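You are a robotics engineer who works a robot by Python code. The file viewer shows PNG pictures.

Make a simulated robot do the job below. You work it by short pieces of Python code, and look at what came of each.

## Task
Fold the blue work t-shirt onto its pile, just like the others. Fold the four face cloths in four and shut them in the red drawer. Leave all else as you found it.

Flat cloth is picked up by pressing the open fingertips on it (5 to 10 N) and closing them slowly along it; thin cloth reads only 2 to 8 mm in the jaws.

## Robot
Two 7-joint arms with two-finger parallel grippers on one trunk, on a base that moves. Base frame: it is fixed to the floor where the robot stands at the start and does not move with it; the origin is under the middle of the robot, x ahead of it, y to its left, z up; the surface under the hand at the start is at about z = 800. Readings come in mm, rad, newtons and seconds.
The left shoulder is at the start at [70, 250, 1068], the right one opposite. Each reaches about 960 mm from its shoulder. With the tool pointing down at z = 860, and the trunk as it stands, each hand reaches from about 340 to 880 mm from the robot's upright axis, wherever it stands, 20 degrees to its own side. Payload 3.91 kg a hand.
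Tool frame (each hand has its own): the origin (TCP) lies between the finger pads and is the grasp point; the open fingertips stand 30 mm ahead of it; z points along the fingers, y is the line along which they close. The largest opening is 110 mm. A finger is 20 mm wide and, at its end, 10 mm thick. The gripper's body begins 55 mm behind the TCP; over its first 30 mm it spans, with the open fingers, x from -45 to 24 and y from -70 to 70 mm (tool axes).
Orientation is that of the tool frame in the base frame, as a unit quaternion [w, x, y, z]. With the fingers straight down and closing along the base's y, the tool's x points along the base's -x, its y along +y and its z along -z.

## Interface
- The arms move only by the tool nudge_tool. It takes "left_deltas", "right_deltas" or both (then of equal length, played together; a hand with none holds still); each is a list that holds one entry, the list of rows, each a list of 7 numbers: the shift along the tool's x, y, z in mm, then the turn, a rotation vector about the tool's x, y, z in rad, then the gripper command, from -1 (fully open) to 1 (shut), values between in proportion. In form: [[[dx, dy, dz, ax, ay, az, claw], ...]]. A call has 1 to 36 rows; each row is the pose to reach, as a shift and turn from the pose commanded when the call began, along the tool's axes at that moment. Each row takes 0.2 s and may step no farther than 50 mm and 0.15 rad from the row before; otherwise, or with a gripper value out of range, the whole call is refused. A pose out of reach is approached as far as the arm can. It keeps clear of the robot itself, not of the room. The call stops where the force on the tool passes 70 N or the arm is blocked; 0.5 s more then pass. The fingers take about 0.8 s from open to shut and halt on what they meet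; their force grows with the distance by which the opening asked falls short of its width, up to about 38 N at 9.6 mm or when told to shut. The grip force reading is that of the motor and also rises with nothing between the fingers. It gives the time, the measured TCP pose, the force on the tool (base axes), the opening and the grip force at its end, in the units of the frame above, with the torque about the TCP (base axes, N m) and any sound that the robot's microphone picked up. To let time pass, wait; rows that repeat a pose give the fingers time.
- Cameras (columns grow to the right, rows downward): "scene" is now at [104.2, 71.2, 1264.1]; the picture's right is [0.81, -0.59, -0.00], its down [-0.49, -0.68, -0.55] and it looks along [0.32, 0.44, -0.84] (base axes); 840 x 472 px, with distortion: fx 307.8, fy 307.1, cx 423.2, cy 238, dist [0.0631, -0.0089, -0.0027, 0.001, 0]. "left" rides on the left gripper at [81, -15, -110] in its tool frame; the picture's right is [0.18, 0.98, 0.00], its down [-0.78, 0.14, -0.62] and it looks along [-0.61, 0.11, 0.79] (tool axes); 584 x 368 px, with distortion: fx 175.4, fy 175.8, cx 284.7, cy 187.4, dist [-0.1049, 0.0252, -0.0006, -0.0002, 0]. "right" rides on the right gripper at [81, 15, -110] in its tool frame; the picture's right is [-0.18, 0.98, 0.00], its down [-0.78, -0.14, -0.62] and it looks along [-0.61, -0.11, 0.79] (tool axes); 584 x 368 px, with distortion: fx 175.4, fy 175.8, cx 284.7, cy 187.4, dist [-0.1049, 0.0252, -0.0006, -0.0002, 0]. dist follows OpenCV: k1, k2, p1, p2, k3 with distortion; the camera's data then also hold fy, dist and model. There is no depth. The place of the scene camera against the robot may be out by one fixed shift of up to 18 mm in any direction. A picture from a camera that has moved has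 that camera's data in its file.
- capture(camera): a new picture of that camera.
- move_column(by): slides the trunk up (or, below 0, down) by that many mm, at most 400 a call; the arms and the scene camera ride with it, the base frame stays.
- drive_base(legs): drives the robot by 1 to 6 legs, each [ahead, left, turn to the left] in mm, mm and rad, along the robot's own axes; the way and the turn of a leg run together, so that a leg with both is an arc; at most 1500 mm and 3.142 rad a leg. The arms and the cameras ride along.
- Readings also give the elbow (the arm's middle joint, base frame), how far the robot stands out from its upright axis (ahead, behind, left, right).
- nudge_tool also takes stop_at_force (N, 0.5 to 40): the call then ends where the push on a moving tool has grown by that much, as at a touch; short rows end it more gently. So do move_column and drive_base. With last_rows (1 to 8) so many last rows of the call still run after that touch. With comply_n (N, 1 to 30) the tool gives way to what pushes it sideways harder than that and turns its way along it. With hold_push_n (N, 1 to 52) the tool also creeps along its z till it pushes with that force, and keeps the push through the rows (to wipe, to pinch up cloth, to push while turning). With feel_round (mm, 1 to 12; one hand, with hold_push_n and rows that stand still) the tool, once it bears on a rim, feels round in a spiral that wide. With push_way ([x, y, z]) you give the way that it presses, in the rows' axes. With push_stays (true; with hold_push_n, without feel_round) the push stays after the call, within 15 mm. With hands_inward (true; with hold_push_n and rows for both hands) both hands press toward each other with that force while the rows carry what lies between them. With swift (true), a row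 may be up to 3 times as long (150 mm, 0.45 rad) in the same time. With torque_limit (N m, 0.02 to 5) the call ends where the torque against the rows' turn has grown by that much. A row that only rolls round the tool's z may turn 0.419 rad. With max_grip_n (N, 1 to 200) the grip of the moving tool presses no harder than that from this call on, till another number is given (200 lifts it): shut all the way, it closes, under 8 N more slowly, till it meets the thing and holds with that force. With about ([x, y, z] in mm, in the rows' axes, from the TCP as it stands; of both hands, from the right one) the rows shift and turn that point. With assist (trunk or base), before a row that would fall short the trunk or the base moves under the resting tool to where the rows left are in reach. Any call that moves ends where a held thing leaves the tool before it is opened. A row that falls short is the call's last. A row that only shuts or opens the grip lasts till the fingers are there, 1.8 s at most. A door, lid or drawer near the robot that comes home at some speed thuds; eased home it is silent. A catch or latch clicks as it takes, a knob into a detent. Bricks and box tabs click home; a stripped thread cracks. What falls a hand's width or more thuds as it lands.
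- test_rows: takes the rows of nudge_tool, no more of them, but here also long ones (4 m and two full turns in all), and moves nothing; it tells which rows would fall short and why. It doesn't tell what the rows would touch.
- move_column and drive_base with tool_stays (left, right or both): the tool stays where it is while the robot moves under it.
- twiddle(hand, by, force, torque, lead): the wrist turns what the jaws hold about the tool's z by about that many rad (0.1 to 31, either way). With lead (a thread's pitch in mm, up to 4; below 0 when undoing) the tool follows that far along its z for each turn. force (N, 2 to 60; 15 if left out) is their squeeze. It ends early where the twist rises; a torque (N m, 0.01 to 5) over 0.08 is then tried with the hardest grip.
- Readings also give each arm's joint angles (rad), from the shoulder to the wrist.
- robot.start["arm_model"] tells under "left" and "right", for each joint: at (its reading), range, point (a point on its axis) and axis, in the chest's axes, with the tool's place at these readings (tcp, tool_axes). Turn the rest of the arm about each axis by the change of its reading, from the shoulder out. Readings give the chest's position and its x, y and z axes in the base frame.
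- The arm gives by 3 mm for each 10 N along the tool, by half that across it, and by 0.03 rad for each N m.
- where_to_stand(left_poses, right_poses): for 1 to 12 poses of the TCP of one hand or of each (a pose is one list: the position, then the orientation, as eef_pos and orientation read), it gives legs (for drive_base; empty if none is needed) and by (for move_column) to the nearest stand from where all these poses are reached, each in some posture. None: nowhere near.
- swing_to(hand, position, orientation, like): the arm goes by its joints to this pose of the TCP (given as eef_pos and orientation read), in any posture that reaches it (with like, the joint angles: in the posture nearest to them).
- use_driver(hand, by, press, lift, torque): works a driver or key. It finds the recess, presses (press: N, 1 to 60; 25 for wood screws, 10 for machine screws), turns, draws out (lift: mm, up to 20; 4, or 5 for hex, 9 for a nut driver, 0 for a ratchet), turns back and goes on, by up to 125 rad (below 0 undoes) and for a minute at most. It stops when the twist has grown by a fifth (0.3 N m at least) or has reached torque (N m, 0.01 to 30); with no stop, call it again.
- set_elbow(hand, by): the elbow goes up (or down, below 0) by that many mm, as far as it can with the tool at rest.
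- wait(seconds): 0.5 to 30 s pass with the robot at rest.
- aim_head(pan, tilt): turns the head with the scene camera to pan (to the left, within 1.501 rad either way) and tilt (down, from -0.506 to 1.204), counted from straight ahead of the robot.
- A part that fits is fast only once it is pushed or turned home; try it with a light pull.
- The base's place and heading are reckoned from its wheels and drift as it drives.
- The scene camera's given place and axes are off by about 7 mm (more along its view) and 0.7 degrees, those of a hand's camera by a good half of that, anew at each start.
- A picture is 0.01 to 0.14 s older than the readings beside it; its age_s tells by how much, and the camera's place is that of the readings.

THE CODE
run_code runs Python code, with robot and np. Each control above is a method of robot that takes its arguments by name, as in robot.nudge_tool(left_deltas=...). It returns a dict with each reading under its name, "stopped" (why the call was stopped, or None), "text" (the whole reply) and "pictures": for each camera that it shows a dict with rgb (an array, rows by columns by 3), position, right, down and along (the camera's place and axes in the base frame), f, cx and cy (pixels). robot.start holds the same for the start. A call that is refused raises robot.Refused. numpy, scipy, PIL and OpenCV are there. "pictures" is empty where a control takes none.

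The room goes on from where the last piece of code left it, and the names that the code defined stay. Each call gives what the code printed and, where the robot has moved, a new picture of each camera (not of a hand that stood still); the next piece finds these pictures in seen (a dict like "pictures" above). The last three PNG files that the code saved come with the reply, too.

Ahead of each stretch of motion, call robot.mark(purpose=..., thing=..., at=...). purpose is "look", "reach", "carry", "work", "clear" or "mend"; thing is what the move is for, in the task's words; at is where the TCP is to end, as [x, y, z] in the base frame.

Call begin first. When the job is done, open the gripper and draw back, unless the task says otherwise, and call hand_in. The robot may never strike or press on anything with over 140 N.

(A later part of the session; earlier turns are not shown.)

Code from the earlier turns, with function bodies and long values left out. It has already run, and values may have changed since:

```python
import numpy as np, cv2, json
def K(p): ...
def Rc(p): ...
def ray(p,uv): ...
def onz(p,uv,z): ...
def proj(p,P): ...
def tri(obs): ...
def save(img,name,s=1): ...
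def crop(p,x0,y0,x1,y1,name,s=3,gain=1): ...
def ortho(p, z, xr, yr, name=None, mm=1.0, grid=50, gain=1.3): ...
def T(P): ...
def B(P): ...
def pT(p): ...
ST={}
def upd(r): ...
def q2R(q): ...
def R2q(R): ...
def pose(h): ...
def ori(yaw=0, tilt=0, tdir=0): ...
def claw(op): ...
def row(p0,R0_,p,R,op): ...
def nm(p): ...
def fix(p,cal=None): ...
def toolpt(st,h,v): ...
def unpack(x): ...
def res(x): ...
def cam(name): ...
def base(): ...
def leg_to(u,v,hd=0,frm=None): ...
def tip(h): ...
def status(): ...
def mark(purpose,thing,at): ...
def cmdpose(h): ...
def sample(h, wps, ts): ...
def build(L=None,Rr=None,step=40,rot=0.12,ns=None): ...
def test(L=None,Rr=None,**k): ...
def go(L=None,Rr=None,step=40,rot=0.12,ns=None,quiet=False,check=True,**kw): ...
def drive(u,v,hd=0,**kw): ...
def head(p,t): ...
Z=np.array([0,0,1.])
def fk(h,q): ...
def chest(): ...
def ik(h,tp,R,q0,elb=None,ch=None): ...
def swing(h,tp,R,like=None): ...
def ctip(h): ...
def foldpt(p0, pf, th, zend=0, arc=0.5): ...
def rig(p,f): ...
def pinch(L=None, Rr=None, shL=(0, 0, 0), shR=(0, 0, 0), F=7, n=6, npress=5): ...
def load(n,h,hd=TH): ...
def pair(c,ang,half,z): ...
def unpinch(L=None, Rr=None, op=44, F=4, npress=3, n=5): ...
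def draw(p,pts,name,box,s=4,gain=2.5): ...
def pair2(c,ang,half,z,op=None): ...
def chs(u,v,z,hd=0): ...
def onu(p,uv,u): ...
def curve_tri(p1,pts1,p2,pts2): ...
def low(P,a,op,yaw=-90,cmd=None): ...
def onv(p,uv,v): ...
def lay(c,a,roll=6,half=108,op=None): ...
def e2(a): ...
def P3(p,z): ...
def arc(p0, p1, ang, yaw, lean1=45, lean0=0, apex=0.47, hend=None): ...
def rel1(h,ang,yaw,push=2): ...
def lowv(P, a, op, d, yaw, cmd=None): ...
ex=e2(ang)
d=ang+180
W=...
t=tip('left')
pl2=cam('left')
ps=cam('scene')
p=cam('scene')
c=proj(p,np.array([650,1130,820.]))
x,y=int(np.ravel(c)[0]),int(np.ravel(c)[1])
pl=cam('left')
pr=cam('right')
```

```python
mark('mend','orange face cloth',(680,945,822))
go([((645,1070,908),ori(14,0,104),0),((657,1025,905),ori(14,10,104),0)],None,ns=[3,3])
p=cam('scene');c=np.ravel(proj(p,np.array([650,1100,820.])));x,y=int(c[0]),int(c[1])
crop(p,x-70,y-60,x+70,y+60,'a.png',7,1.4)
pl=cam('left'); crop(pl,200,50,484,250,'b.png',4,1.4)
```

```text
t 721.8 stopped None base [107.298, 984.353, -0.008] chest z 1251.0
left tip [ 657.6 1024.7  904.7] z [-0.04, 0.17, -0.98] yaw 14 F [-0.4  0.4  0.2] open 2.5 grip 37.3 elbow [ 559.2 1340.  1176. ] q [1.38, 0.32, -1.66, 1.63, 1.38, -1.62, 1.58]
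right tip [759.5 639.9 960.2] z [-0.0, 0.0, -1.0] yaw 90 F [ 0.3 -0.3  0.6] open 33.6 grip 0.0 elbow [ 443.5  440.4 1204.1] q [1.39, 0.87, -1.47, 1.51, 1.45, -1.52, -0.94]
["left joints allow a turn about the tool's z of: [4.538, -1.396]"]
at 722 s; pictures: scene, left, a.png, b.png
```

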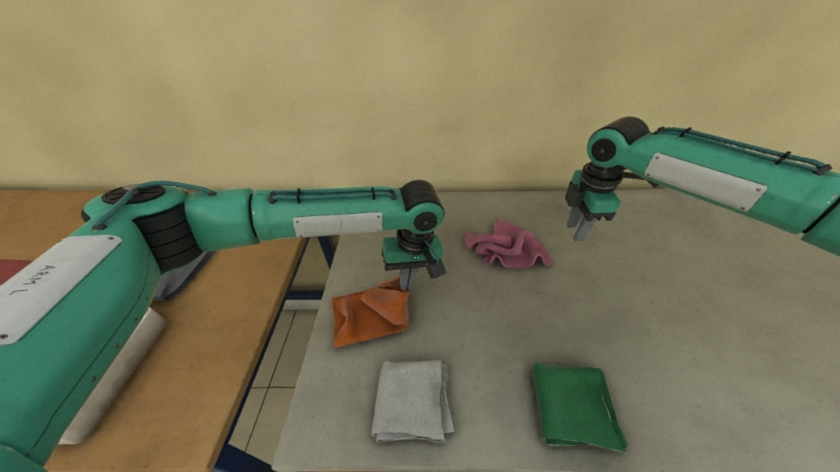

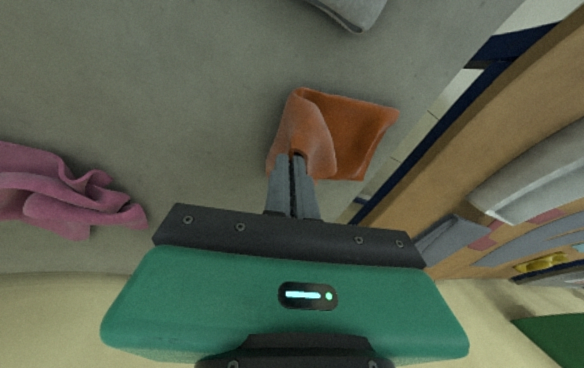

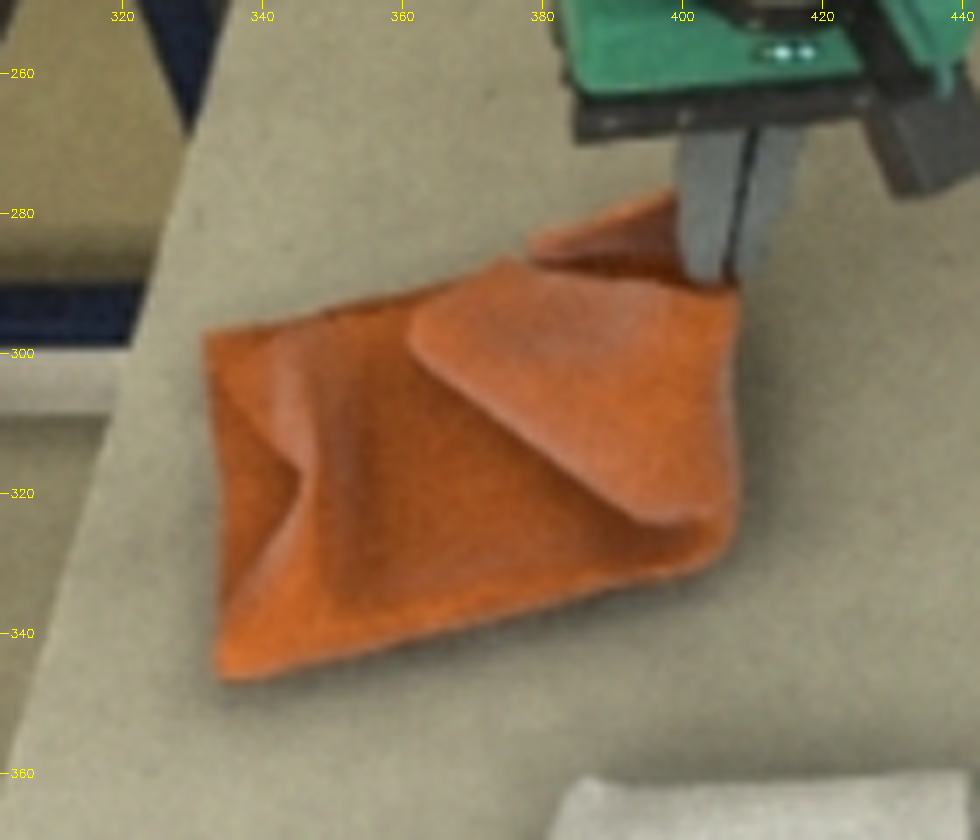

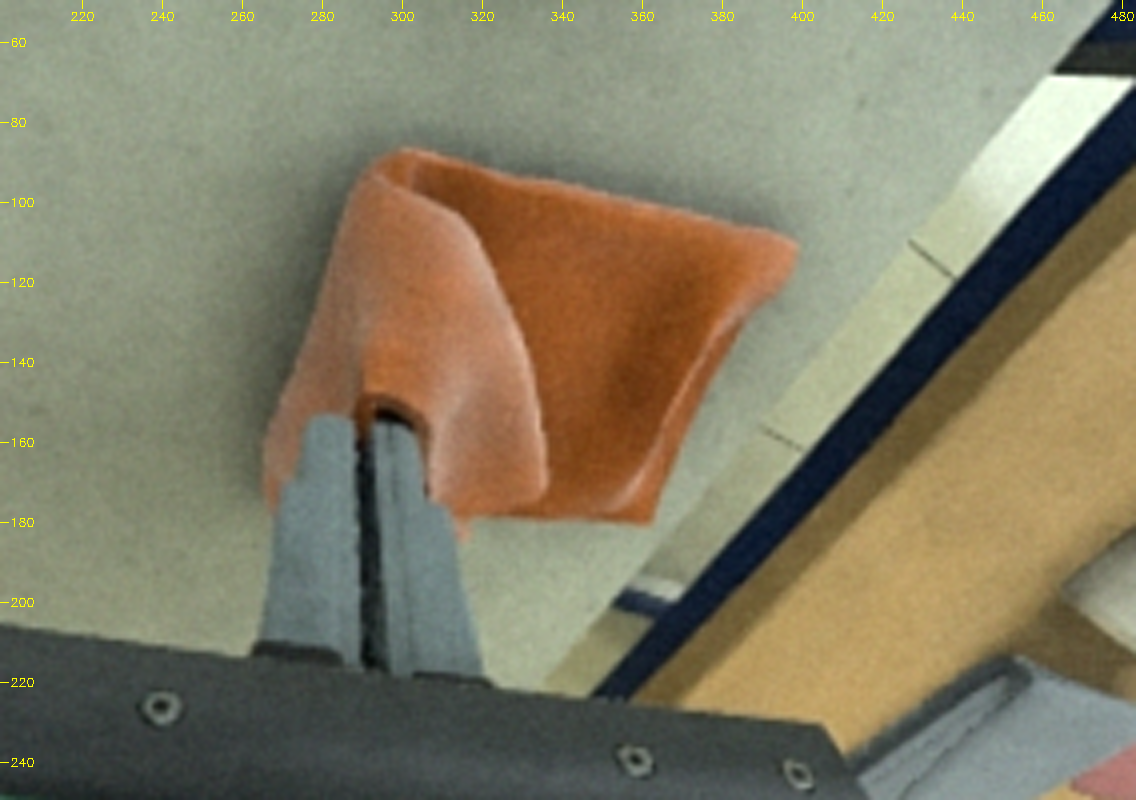

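```python
pr=cam('right')
print(proj(pr,np.array([657,1025,905.])),proj(pr,np.array([650,1100,820.])))
```

```text
[350.2 278.1] [343.4 261.7]
at 722 s; pictures: none, as the robot has not moved
```

```python
for a,b in[((361.1,298.1),(336,172.5)),((375.4,286.7),(316,184)),((394,323.9),(315,104)),((408.3,291),(291,150)),((405,329),(296,90)),((334,347),(398,110)),((332,298),(362,180))]:
    X,e=tri([(p,a),(pl,b)]);print(a,b,X.round(),e, 'rel tube', ((X[:2]-[572,1185])@e2(14)[:2]).round(), ((X[:2]-[572,1185])@e2(284)[:2]).round())
crop(pl,240,70,370,200,'b.png',8,1.4)
crop(p,350,265,425,340,'a.png',13,1.4)
```

```text
(361.1, 298.1) (336, 172.5) [ 682. 1133.  829.] [3.3, 3.3] rel tube 94.0 77.0
(375.4, 286.7) (316, 184) [ 698. 1097.  853.] [3.1, 3.1] rel tube 101.0 116.0
(394, 323.9) (315, 104) [ 609. 1049.  831.] [1.7, 1.7] rel tube 3.0 140.0
(408.3, 291) (291, 150) [ 637. 1013.  918.] [1.6, 1.6] rel tube 22.0 183.0
(405, 329) (296, 90) [ 605. 1026.  813.] [2.2, 2.2] rel tube -6.0 162.0
(334, 347) (398, 110) [ 566. 1179.  811.] [1.0, 1.0] rel tube -7.0 4.0
(332, 298) (362, 180) [ 690. 1208.  815.] [0.1, 0.1] rel tube 120.0 6.0
at 722 s; pictures: b.png, a.png
```

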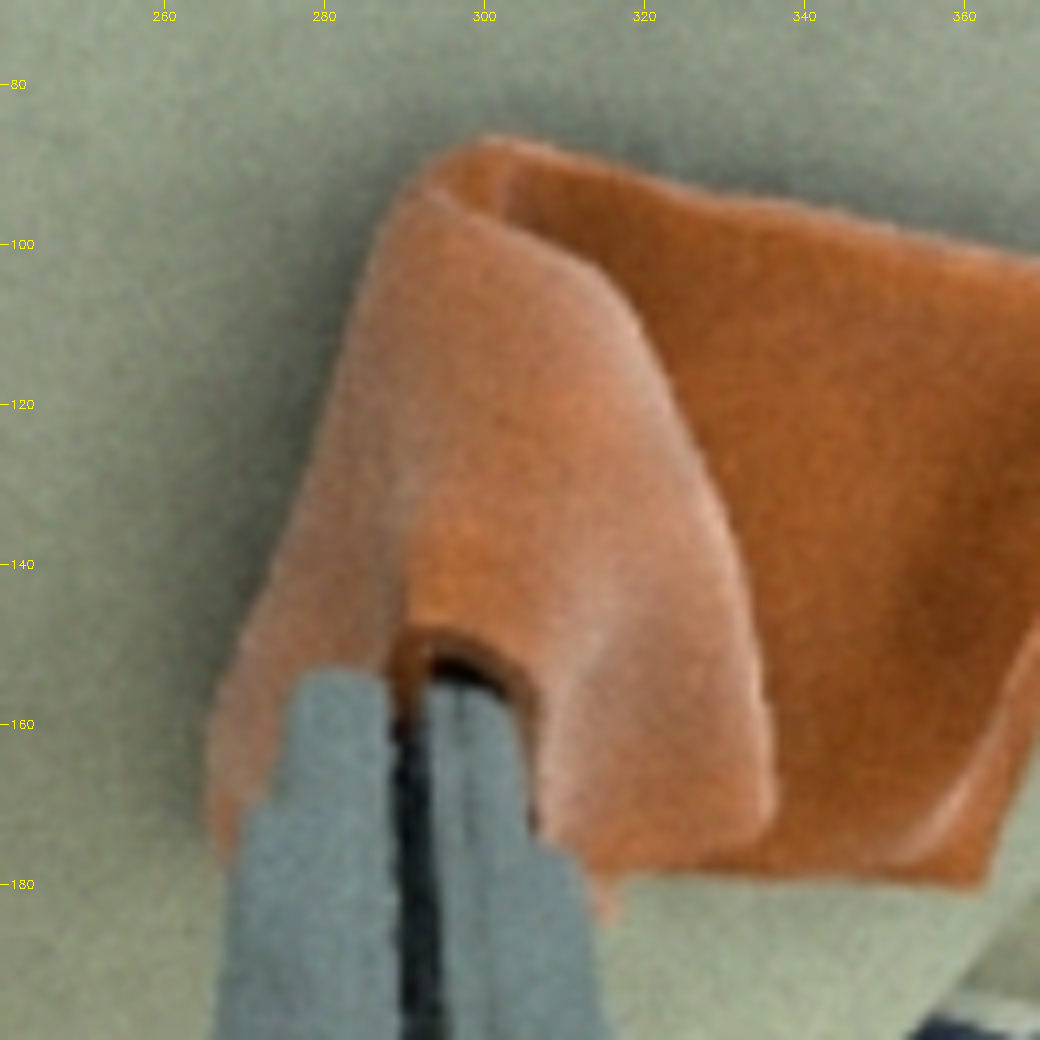

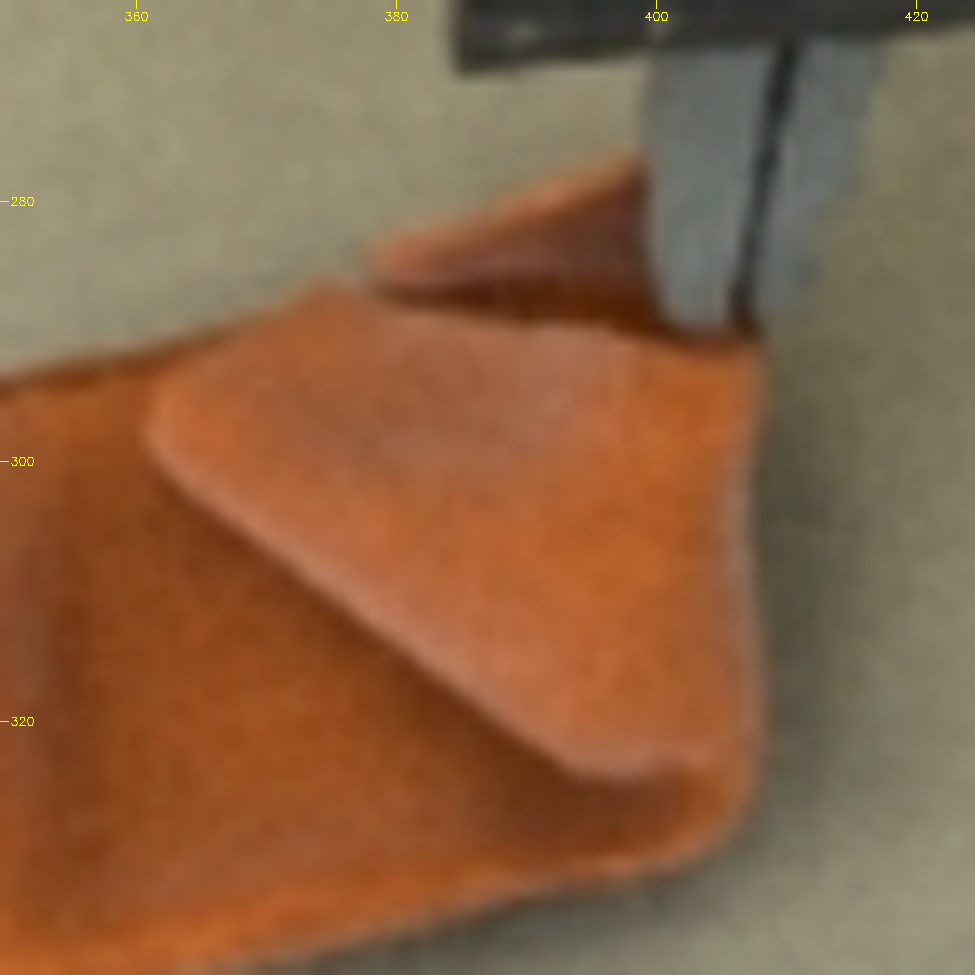

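```python
go([((668,983,884),ori(14,22,104),0),((677,950,848),ori(14,35,104),0),((683,925,822),ori(14,42,104),0)],None,ns=[2,2,3])
p=cam('scene');c=np.ravel(proj(p,np.array([660,1060,820.])));x,y=int(c[0]),int(c[1])
crop(p,x-80,y-55,x+80,y+55,'a.png',7,1.4)
pl=cam('left'); crop(pl,200,50,484,250,'b.png',4,1.4)
```

```text
t 724.5 stopped None base [107.298, 984.353, -0.008] chest z 1250.8
left tip [683.1 924.1 822.3] z [-0.17, 0.64, -0.75] yaw 14 F [-0.8  0.8  0.1] open 2.5 grip 37.9 elbow [ 522.5 1072.4 1123. ] q [1.23, -0.37, -1.88, 0.61, 1.34, -1.9, 1.29]
right tip [759.5 639.4 960. ] z [-0.0, 0.0, -1.0] yaw 90 F [ 0.5 -0.5  0.5] open 33.6 grip 0.0 elbow [ 444.6  441.3 1204. ] q [1.39, 0.87, -1.47, 1.51, 1.45, -1.52, -0.94]
["left joints allow a turn about the tool's z of: [4.189, -1.745]"]
at 725 s; pictures: scene, left, a.png, b.png
```

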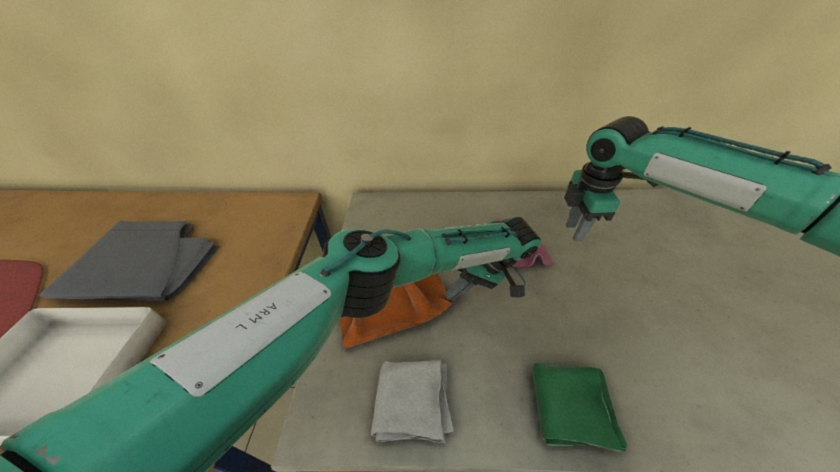

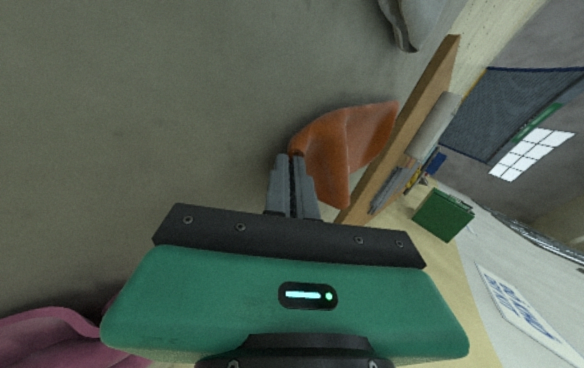

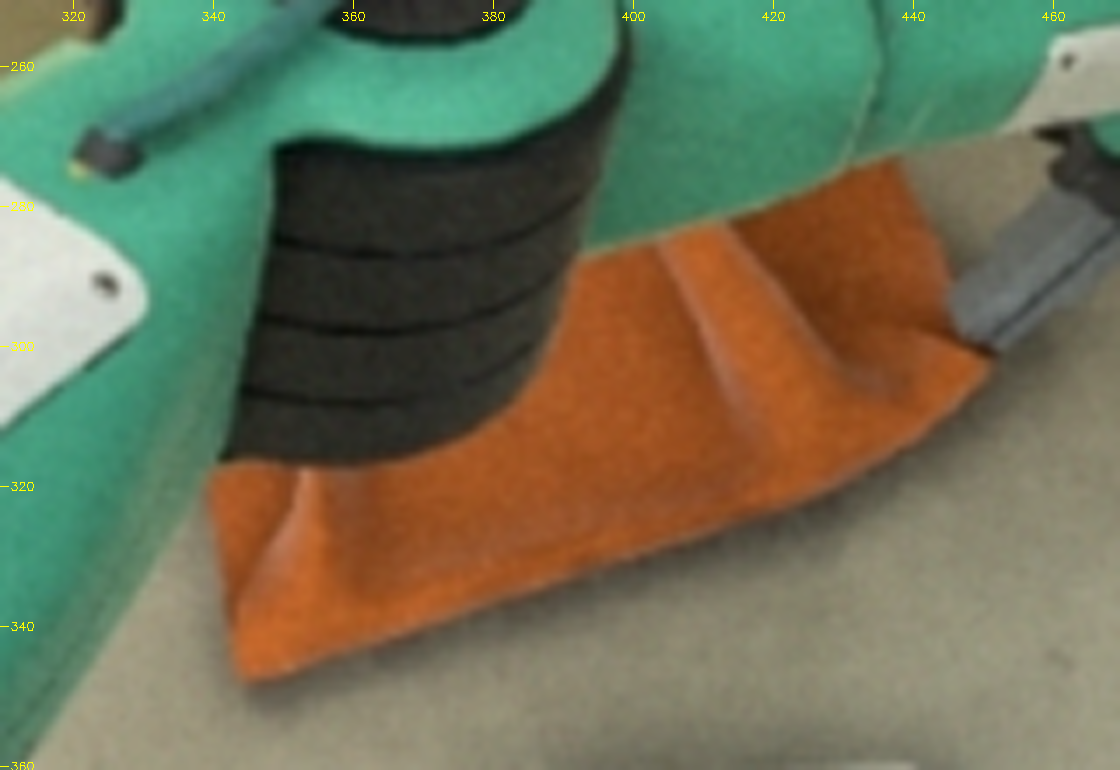

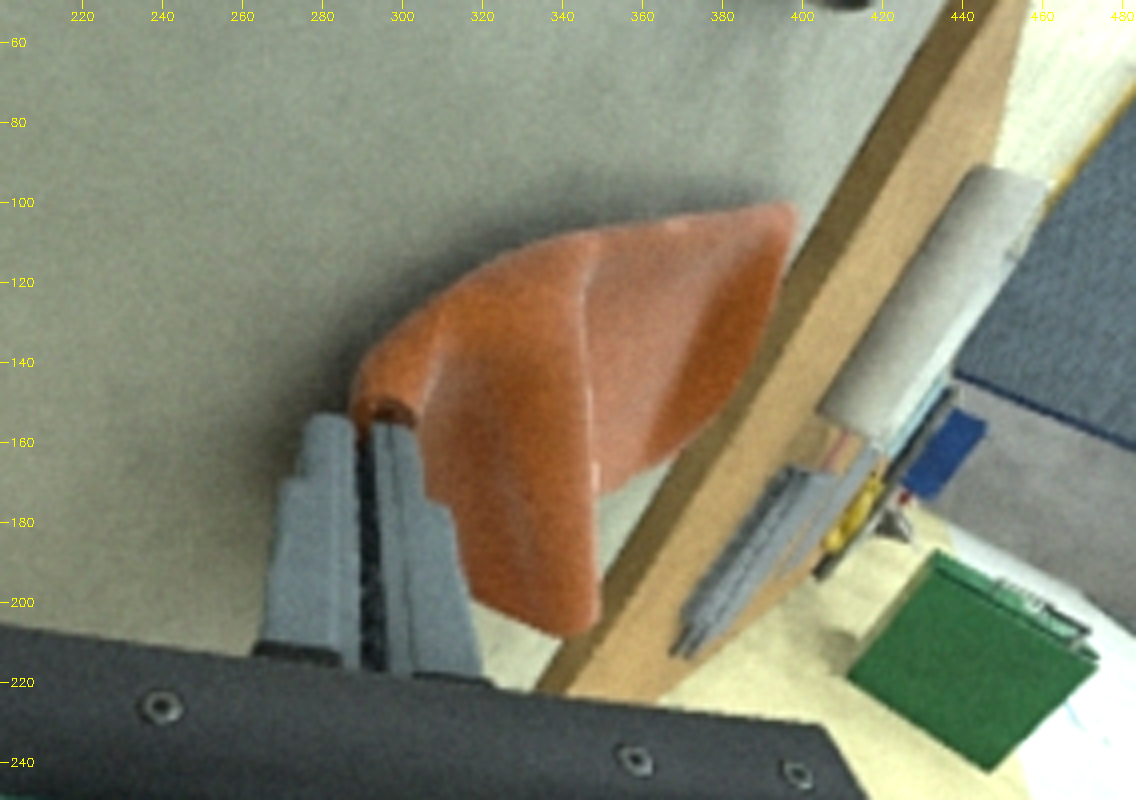

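```python
mark('clear','orange face cloth',(640,1230,930))
W=rel1('left',104,14,2)+[((692,895,900),ori(14,20,104),28),((660,1060,950),ori(14,5,104),34),((640,1215,930),ori(14,0,104),34)]
go(W,None,ns=[1,2,2,2,4,4])
p=cam('scene');ortho(p,806,(500,850),(850,1270),'a.png',0.4,50,1.4)
pl=cam('left'); crop(pl,120,50,404,250,'b.png',4,1.4)
```

```text
Traceback (most recent call last):
  File "code171", line 3, in <module>
    go(W,None,ns=[1,2,2,2,4,4])
    ~~^^^^^^^^^^^^^^^^^^^^^^^^^
  File "code13", line 71, in go
    if 'fall short' in t: raise Exception(t)
                          ^^^^^^^^^^^^^^^^^^
Exception: left hand would fall short: row 4, 5 (row 4: the arm would meet the robot's body; short by 15.0 mm and 0.035 rad; another posture of the arm reaches the last pose; with assist the robot looks for a place from which the rows are in reach)
at 725 s; pictures: scene
```

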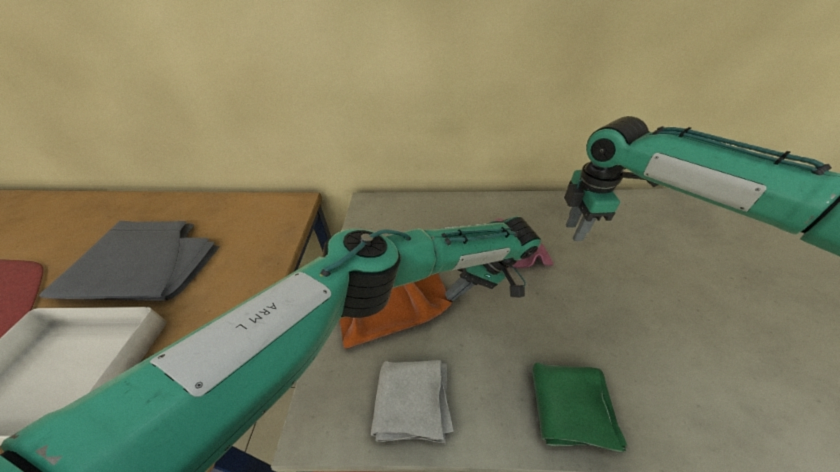

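```python
a=ctip('left');ex=e2(104)
W=[(a-2*ex-3*Z,None,0),(a-4*ex+1*Z,ori(14,40,104),18),(a-32*ex+14*Z,ori(14,28,104),22),((692,897,895),ori(14,14,104),28),((660,1060,950),ori(14,5,104),34),((640,1215,930),ori(14,0,104),34)]
go(W,None,ns=[1,2,2,2,4,4])
p=cam('scene');ortho(p,806,(500,850),(850,1270),'a.png',0.4,50,1.4)
pl=cam('left'); crop(pl,120,50,404,250,'b.png',4,1.4)
```

```text
t 728.2 stopped None base [107.298, 984.353, -0.008] chest z 1250.6
left tip [ 640.1 1217.2  931.2] z [0.0, 0.0, -1.0] yaw 14 F [-0.8  0.3 -0.1] open 32.5 grip 0.1 elbow [ 444.2 1531.5 1197.1] q [1.37, 0.89, -1.58, 1.95, 1.38, -1.46, 1.32]
right tip [759.1 640.7 961. ] z [-0.0, -0.0, -1.0] yaw 90 F [ 0.2 -0.1  0.6] open 33.6 grip 0.0 elbow [ 443.1  440.5 1203. ] q [1.39, 0.87, -1.47, 1.5, 1.45, -1.52, -0.95]
["left joints allow a turn about the tool's z of: [4.189, -1.745]"]
at 728 s; pictures: scene, left, a.png, b.png
```

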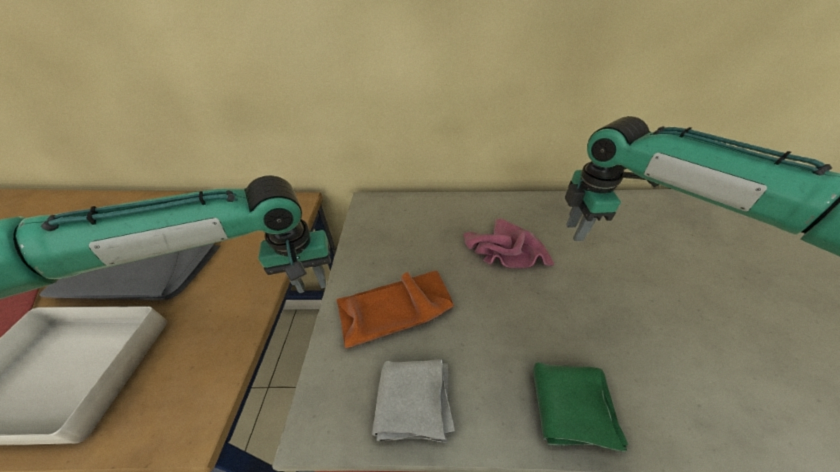

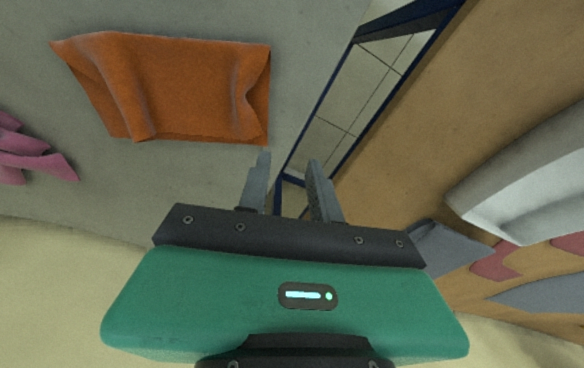

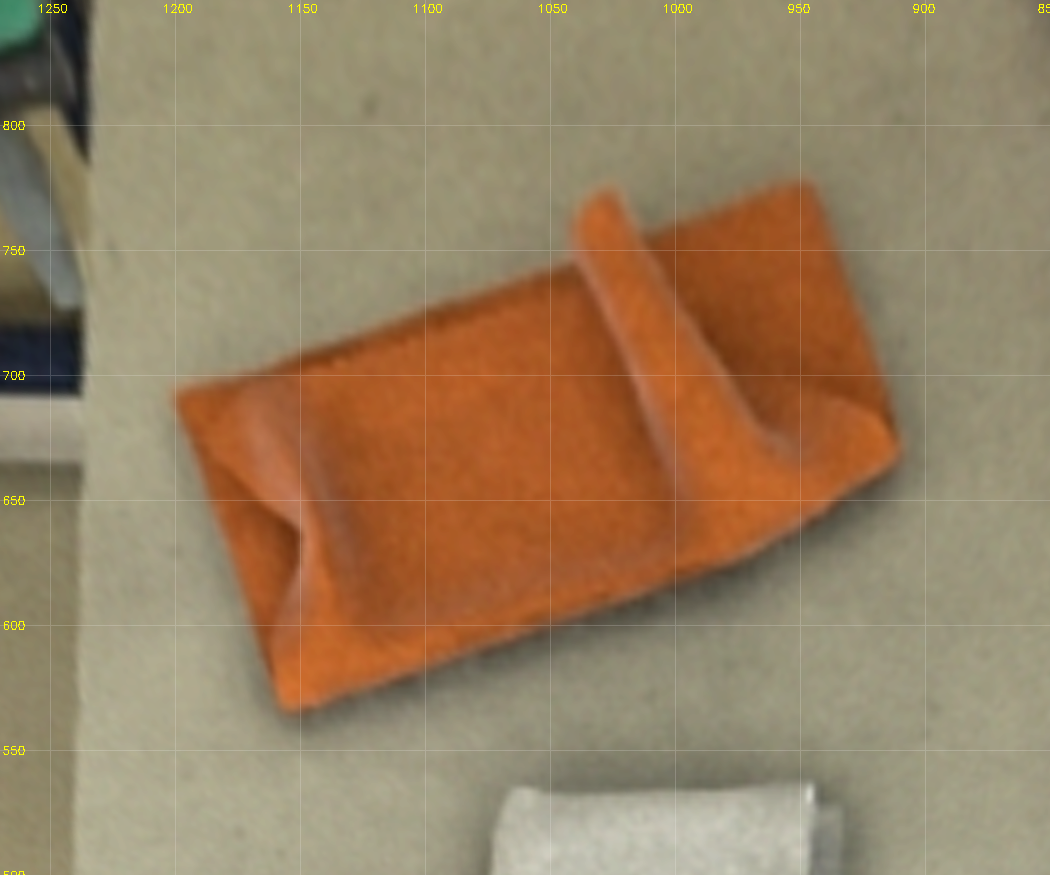

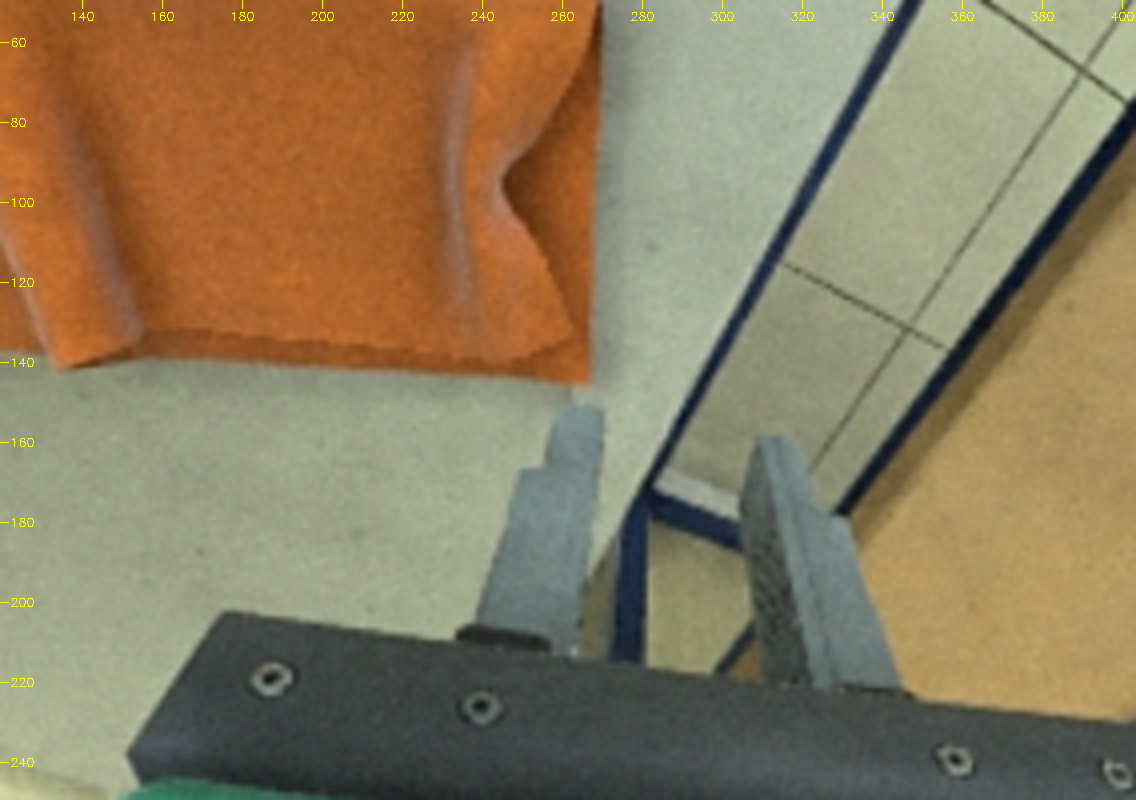

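```python
crop(pl,35,15,175,155,'b.png',7,1.5)
crop(p,385,255,465,335,'a.png',12,1.5)
ortho(pl,806,(500,850),(850,1270),'c.png',0.4,50,1.4)
```

```text
at 728 s; pictures: b.png, a.png, c.png
```

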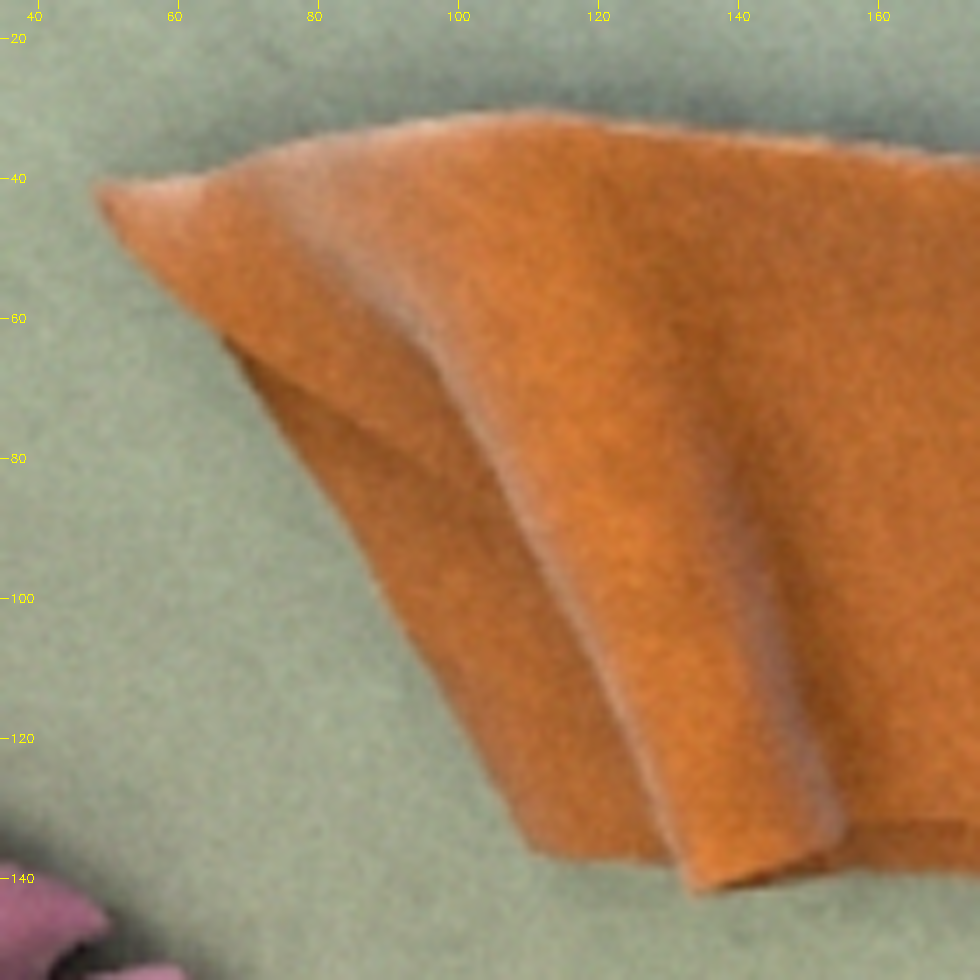

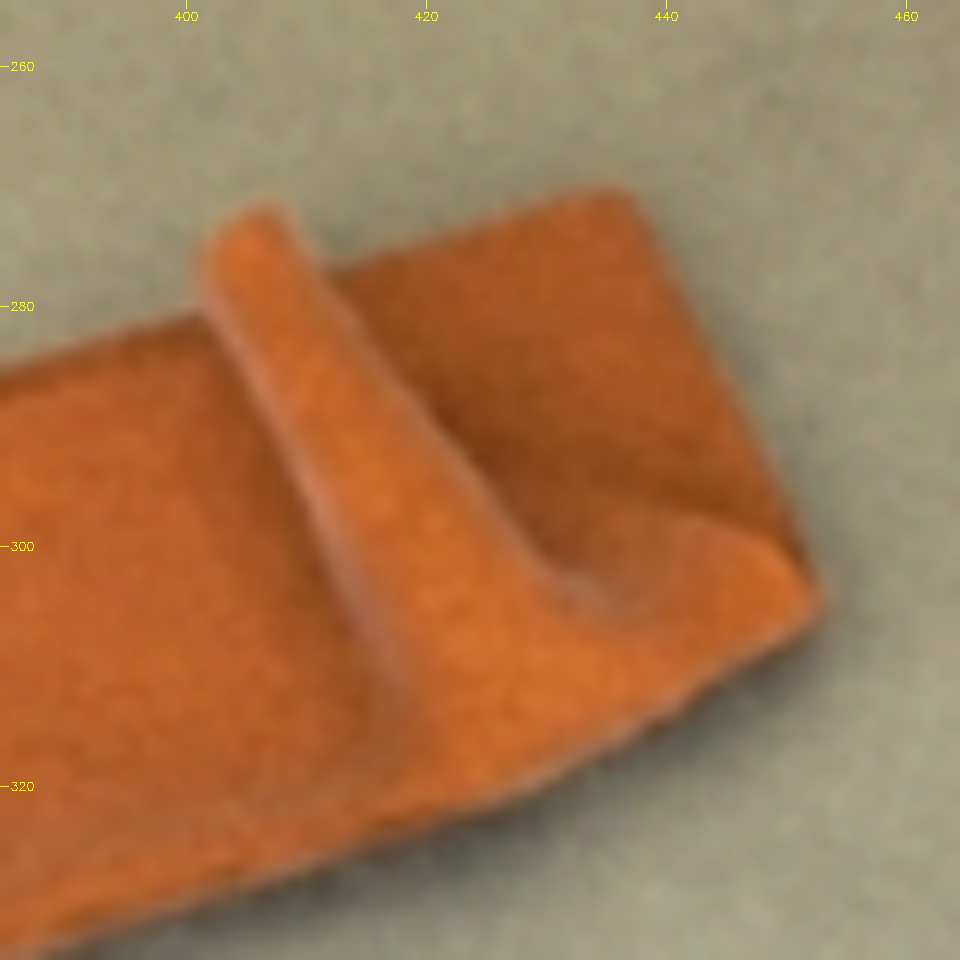

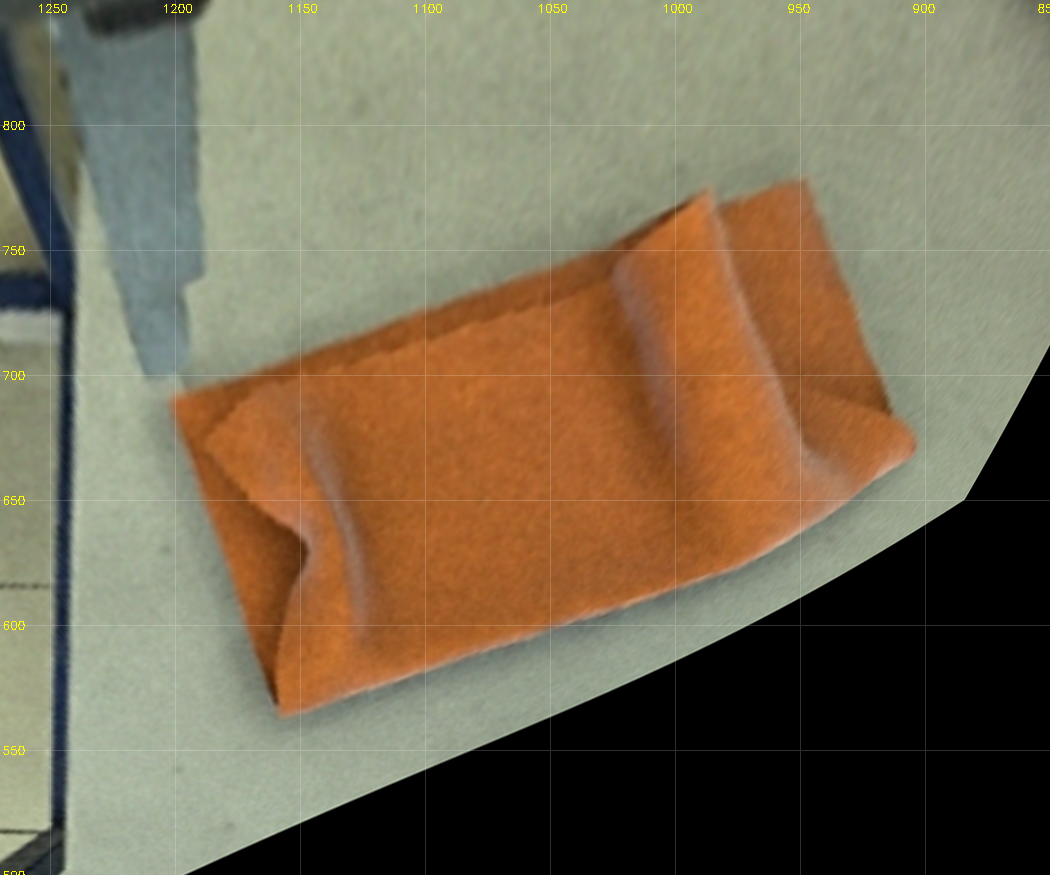

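```python
def o2(p,uv,z=806): return tuple(np.ravel(proj(p,np.array([uv[0],uv[1],z],float))))
print(pl['position'])
for n,a,b in[('kink',(637,1150),(632,1147)),('farleft bottom',(692,1200),(690,1202)),('farright bottom',(779,946),(779,947)),('nearleft',(565,1157),(564,1158)),('roll top',(777,1027),(772,992)),('nearright',(670,909),(672,904))]:
    X,e=tri([(p,o2(p,a)),(pl,o2(pl,b))]);print(n,X.round(1),e)
crop(pl,205,25,290,155,'b.png',8,1.5)
crop(p,325,280,385,355,'a.png',13,1.5)
```

```text
[ 565.7 1181.6 1069.7]
kink [ 630.1 1147.8  816.4] [0.9, 0.9]
farleft bottom [ 692.5 1201.6  803.1] [1.3, 1.3]
farright bottom [779.9 945.9 804.8] [0.0, 0.0]
nearleft [ 564.4 1157.5  806.2] [0.7, 0.7]
roll top [ 739.3 1023.4  850.9] [1.9, 1.9]
nearright [669.1 909.1 809.9] [1.3, 1.3]
at 728 s; pictures: b.png, a.png
```

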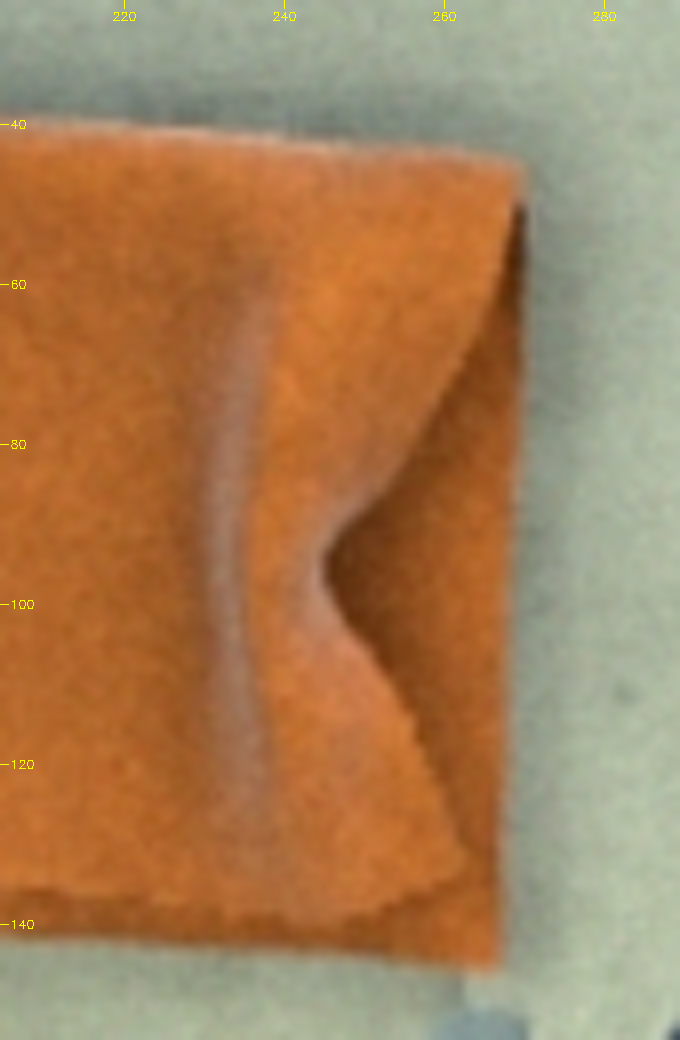

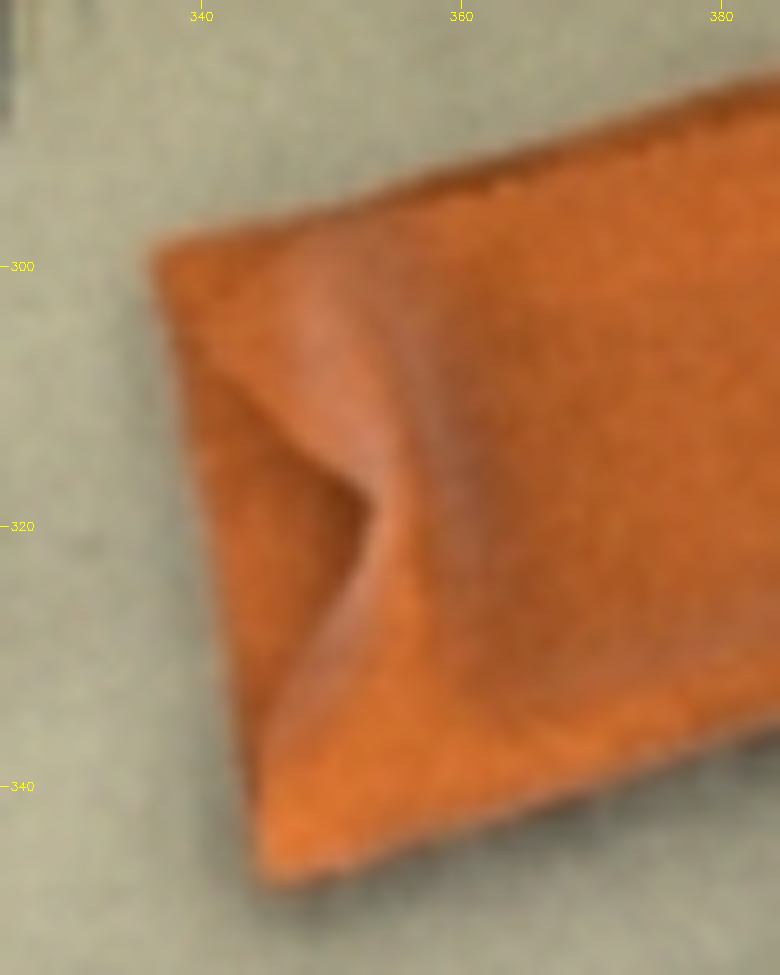

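```python
cL=np.array([691.5,1201,0.]);cR=np.array([779.5,946,0.])
ang=np.degrees(np.arctan2(*(cL-cR)[[1,0]]))-90;print(ang,np.linalg.norm(cL-cR))
ex=e2(ang);ey=e2(ang+90)
RL=ori(ang-90,3,ang+180);RR=ori(ang+90,3,ang+180)
pL=cL-15*ex-17*ey;pR=cR-15*ex+17*ey
sL=cL+17*ex-24*ey
mark('mend','orange face cloth',P3(pL,812))
go([(P3((670,1195),890),ori(ang-55,2,ang+180),34),(P3(sL,835),RL,34)],[(P3((760,850),925),ori(102,2,ang+180),34),(P3(pR,840),RR,34)],ns=[7,6])
pl=cam('left');pr=cam('right')
ortho(pl,805,(620,760),(1110,1250),'a.png',0.2,20,1.4);ortho(pr,805,(700,840),(890,1030),'b.png',0.2,20,1.4)
print(sL,pL,pR)
```

```text
19.03945395983996 269.75729832573575
t 731.9 stopped None base [107.298, 984.353, -0.008] chest z 1251.4
left tip [ 715.4 1182.7  834. ] z [-0.06, -0.02, -1.0] yaw -71 F [-0.5  0.7  0. ] open 32.5 grip 0.0 elbow [ 499.1 1460.8 1165. ] q [1.31, 0.65, -1.7, 1.55, 1.42, -1.3, -0.31]
right tip [760.2 957.3 839. ] z [-0.05, -0.02, -1.0] yaw 109 F [ 0.4 -0.6  0.7] open 33.6 grip 0.0 elbow [ 553.4  666.5 1134.1] q [1.27, 0.22, -1.59, 1.2, 1.35, -1.43, -0.91]
["left joints allow a turn about the tool's z of: [2.618, -3.316]", "right joints allow a turn about the tool's z of: [4.014, -2.094]"]
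[ 715.4 1183.9    0. ] [ 682.9 1180.     0. ] [759.8 957.2   0. ]
at 732 s; pictures: scene, right, left, a.png, b.png
```

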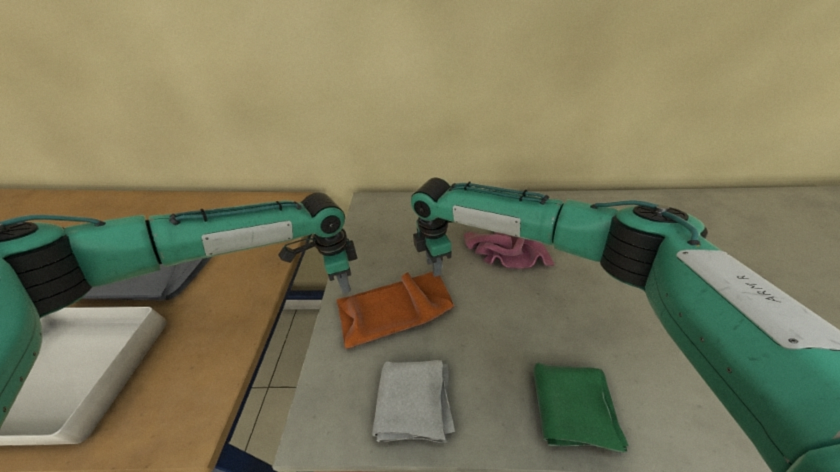

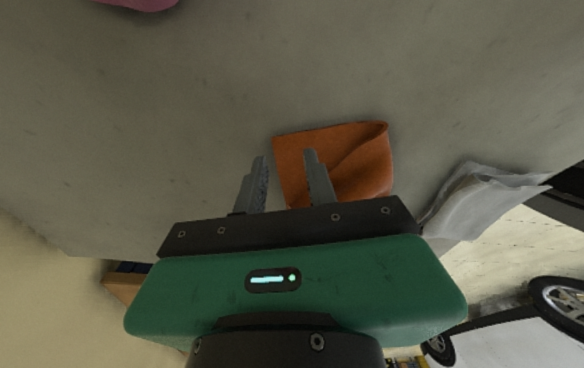

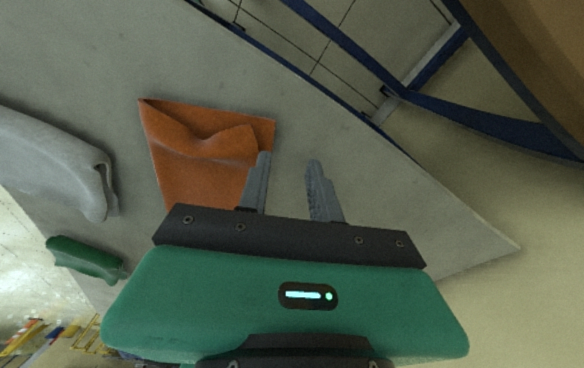

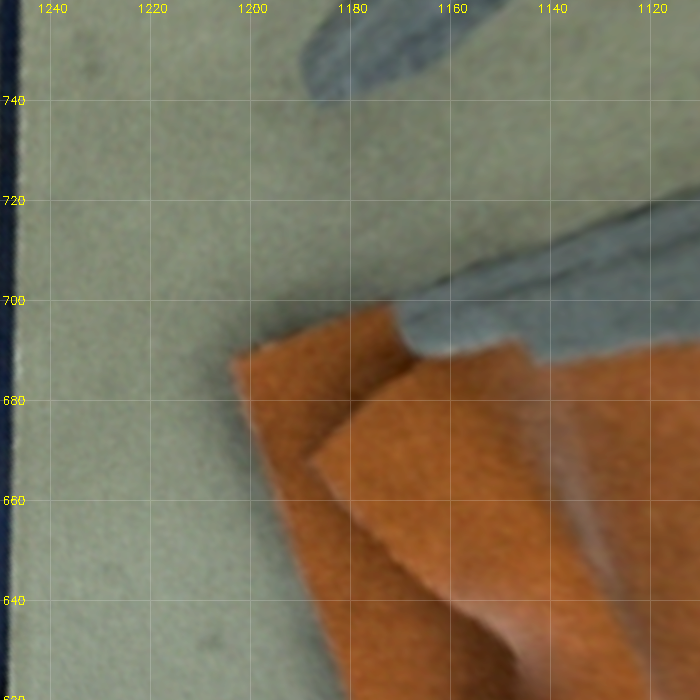

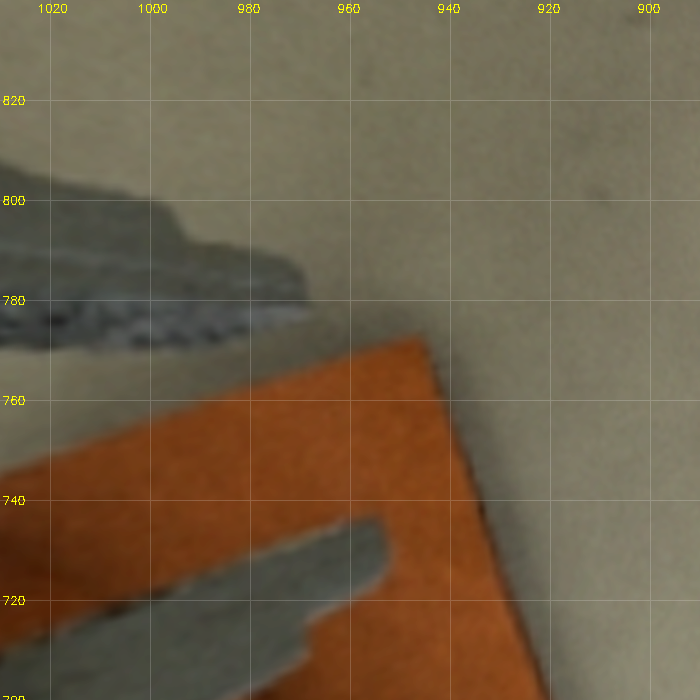

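```python
cL=np.array([689.5,1203,0.]);cR=np.array([774,945,0.])
pL=cL-15*ex-17*ey;pR=cR-15*ex+17*ey
go([(P3(cL+15*ex-26*ey,810),RL,34),(P3(cL-8*ex-26*ey,809),RL,34),(P3(cL-32*ex-26*ey,809),RL,34),(P3(pL,811),RL,34)],[(P3(pR,828),RR,34),(P3(pR,820),RR,34),(P3(pR,814),RR,34),(P3(pR,812),RR,34)],ns=[3,3,3,3])
pl=cam('left');pr=cam('right')
crop(pl,180,80,360,230,'a.png',5,1.5);crop(pr,200,80,380,230,'b.png',5,1.5)
```

```text
t 734.9 stopped None base [107.298, 984.353, -0.008] chest z 1251.1
left tip [ 681.5 1183.1  811.2] z [-0.05, -0.02, -1.0] yaw -71 F [-0.5  0.6  0.1] open 32.5 grip 0.2 elbow [ 487.1 1473.6 1155. ] q [1.28, 0.69, -1.73, 1.64, 1.36, -1.26, -0.23]
right tip [754.8 955.8 812.2] z [-0.05, -0.02, -1.0] yaw 109 F [ 0.5 -0.4  0.7] open 33.6 grip 0.1 elbow [ 548.7  667.4 1118.9] q [1.23, 0.21, -1.6, 1.18, 1.32, -1.4, -0.91]
["left joints allow a turn about the tool's z of: [2.793, -3.316]", "right joints allow a turn about the tool's z of: [4.014, -2.094]"]
at 735 s; pictures: scene, right, left, a.png, b.png
```

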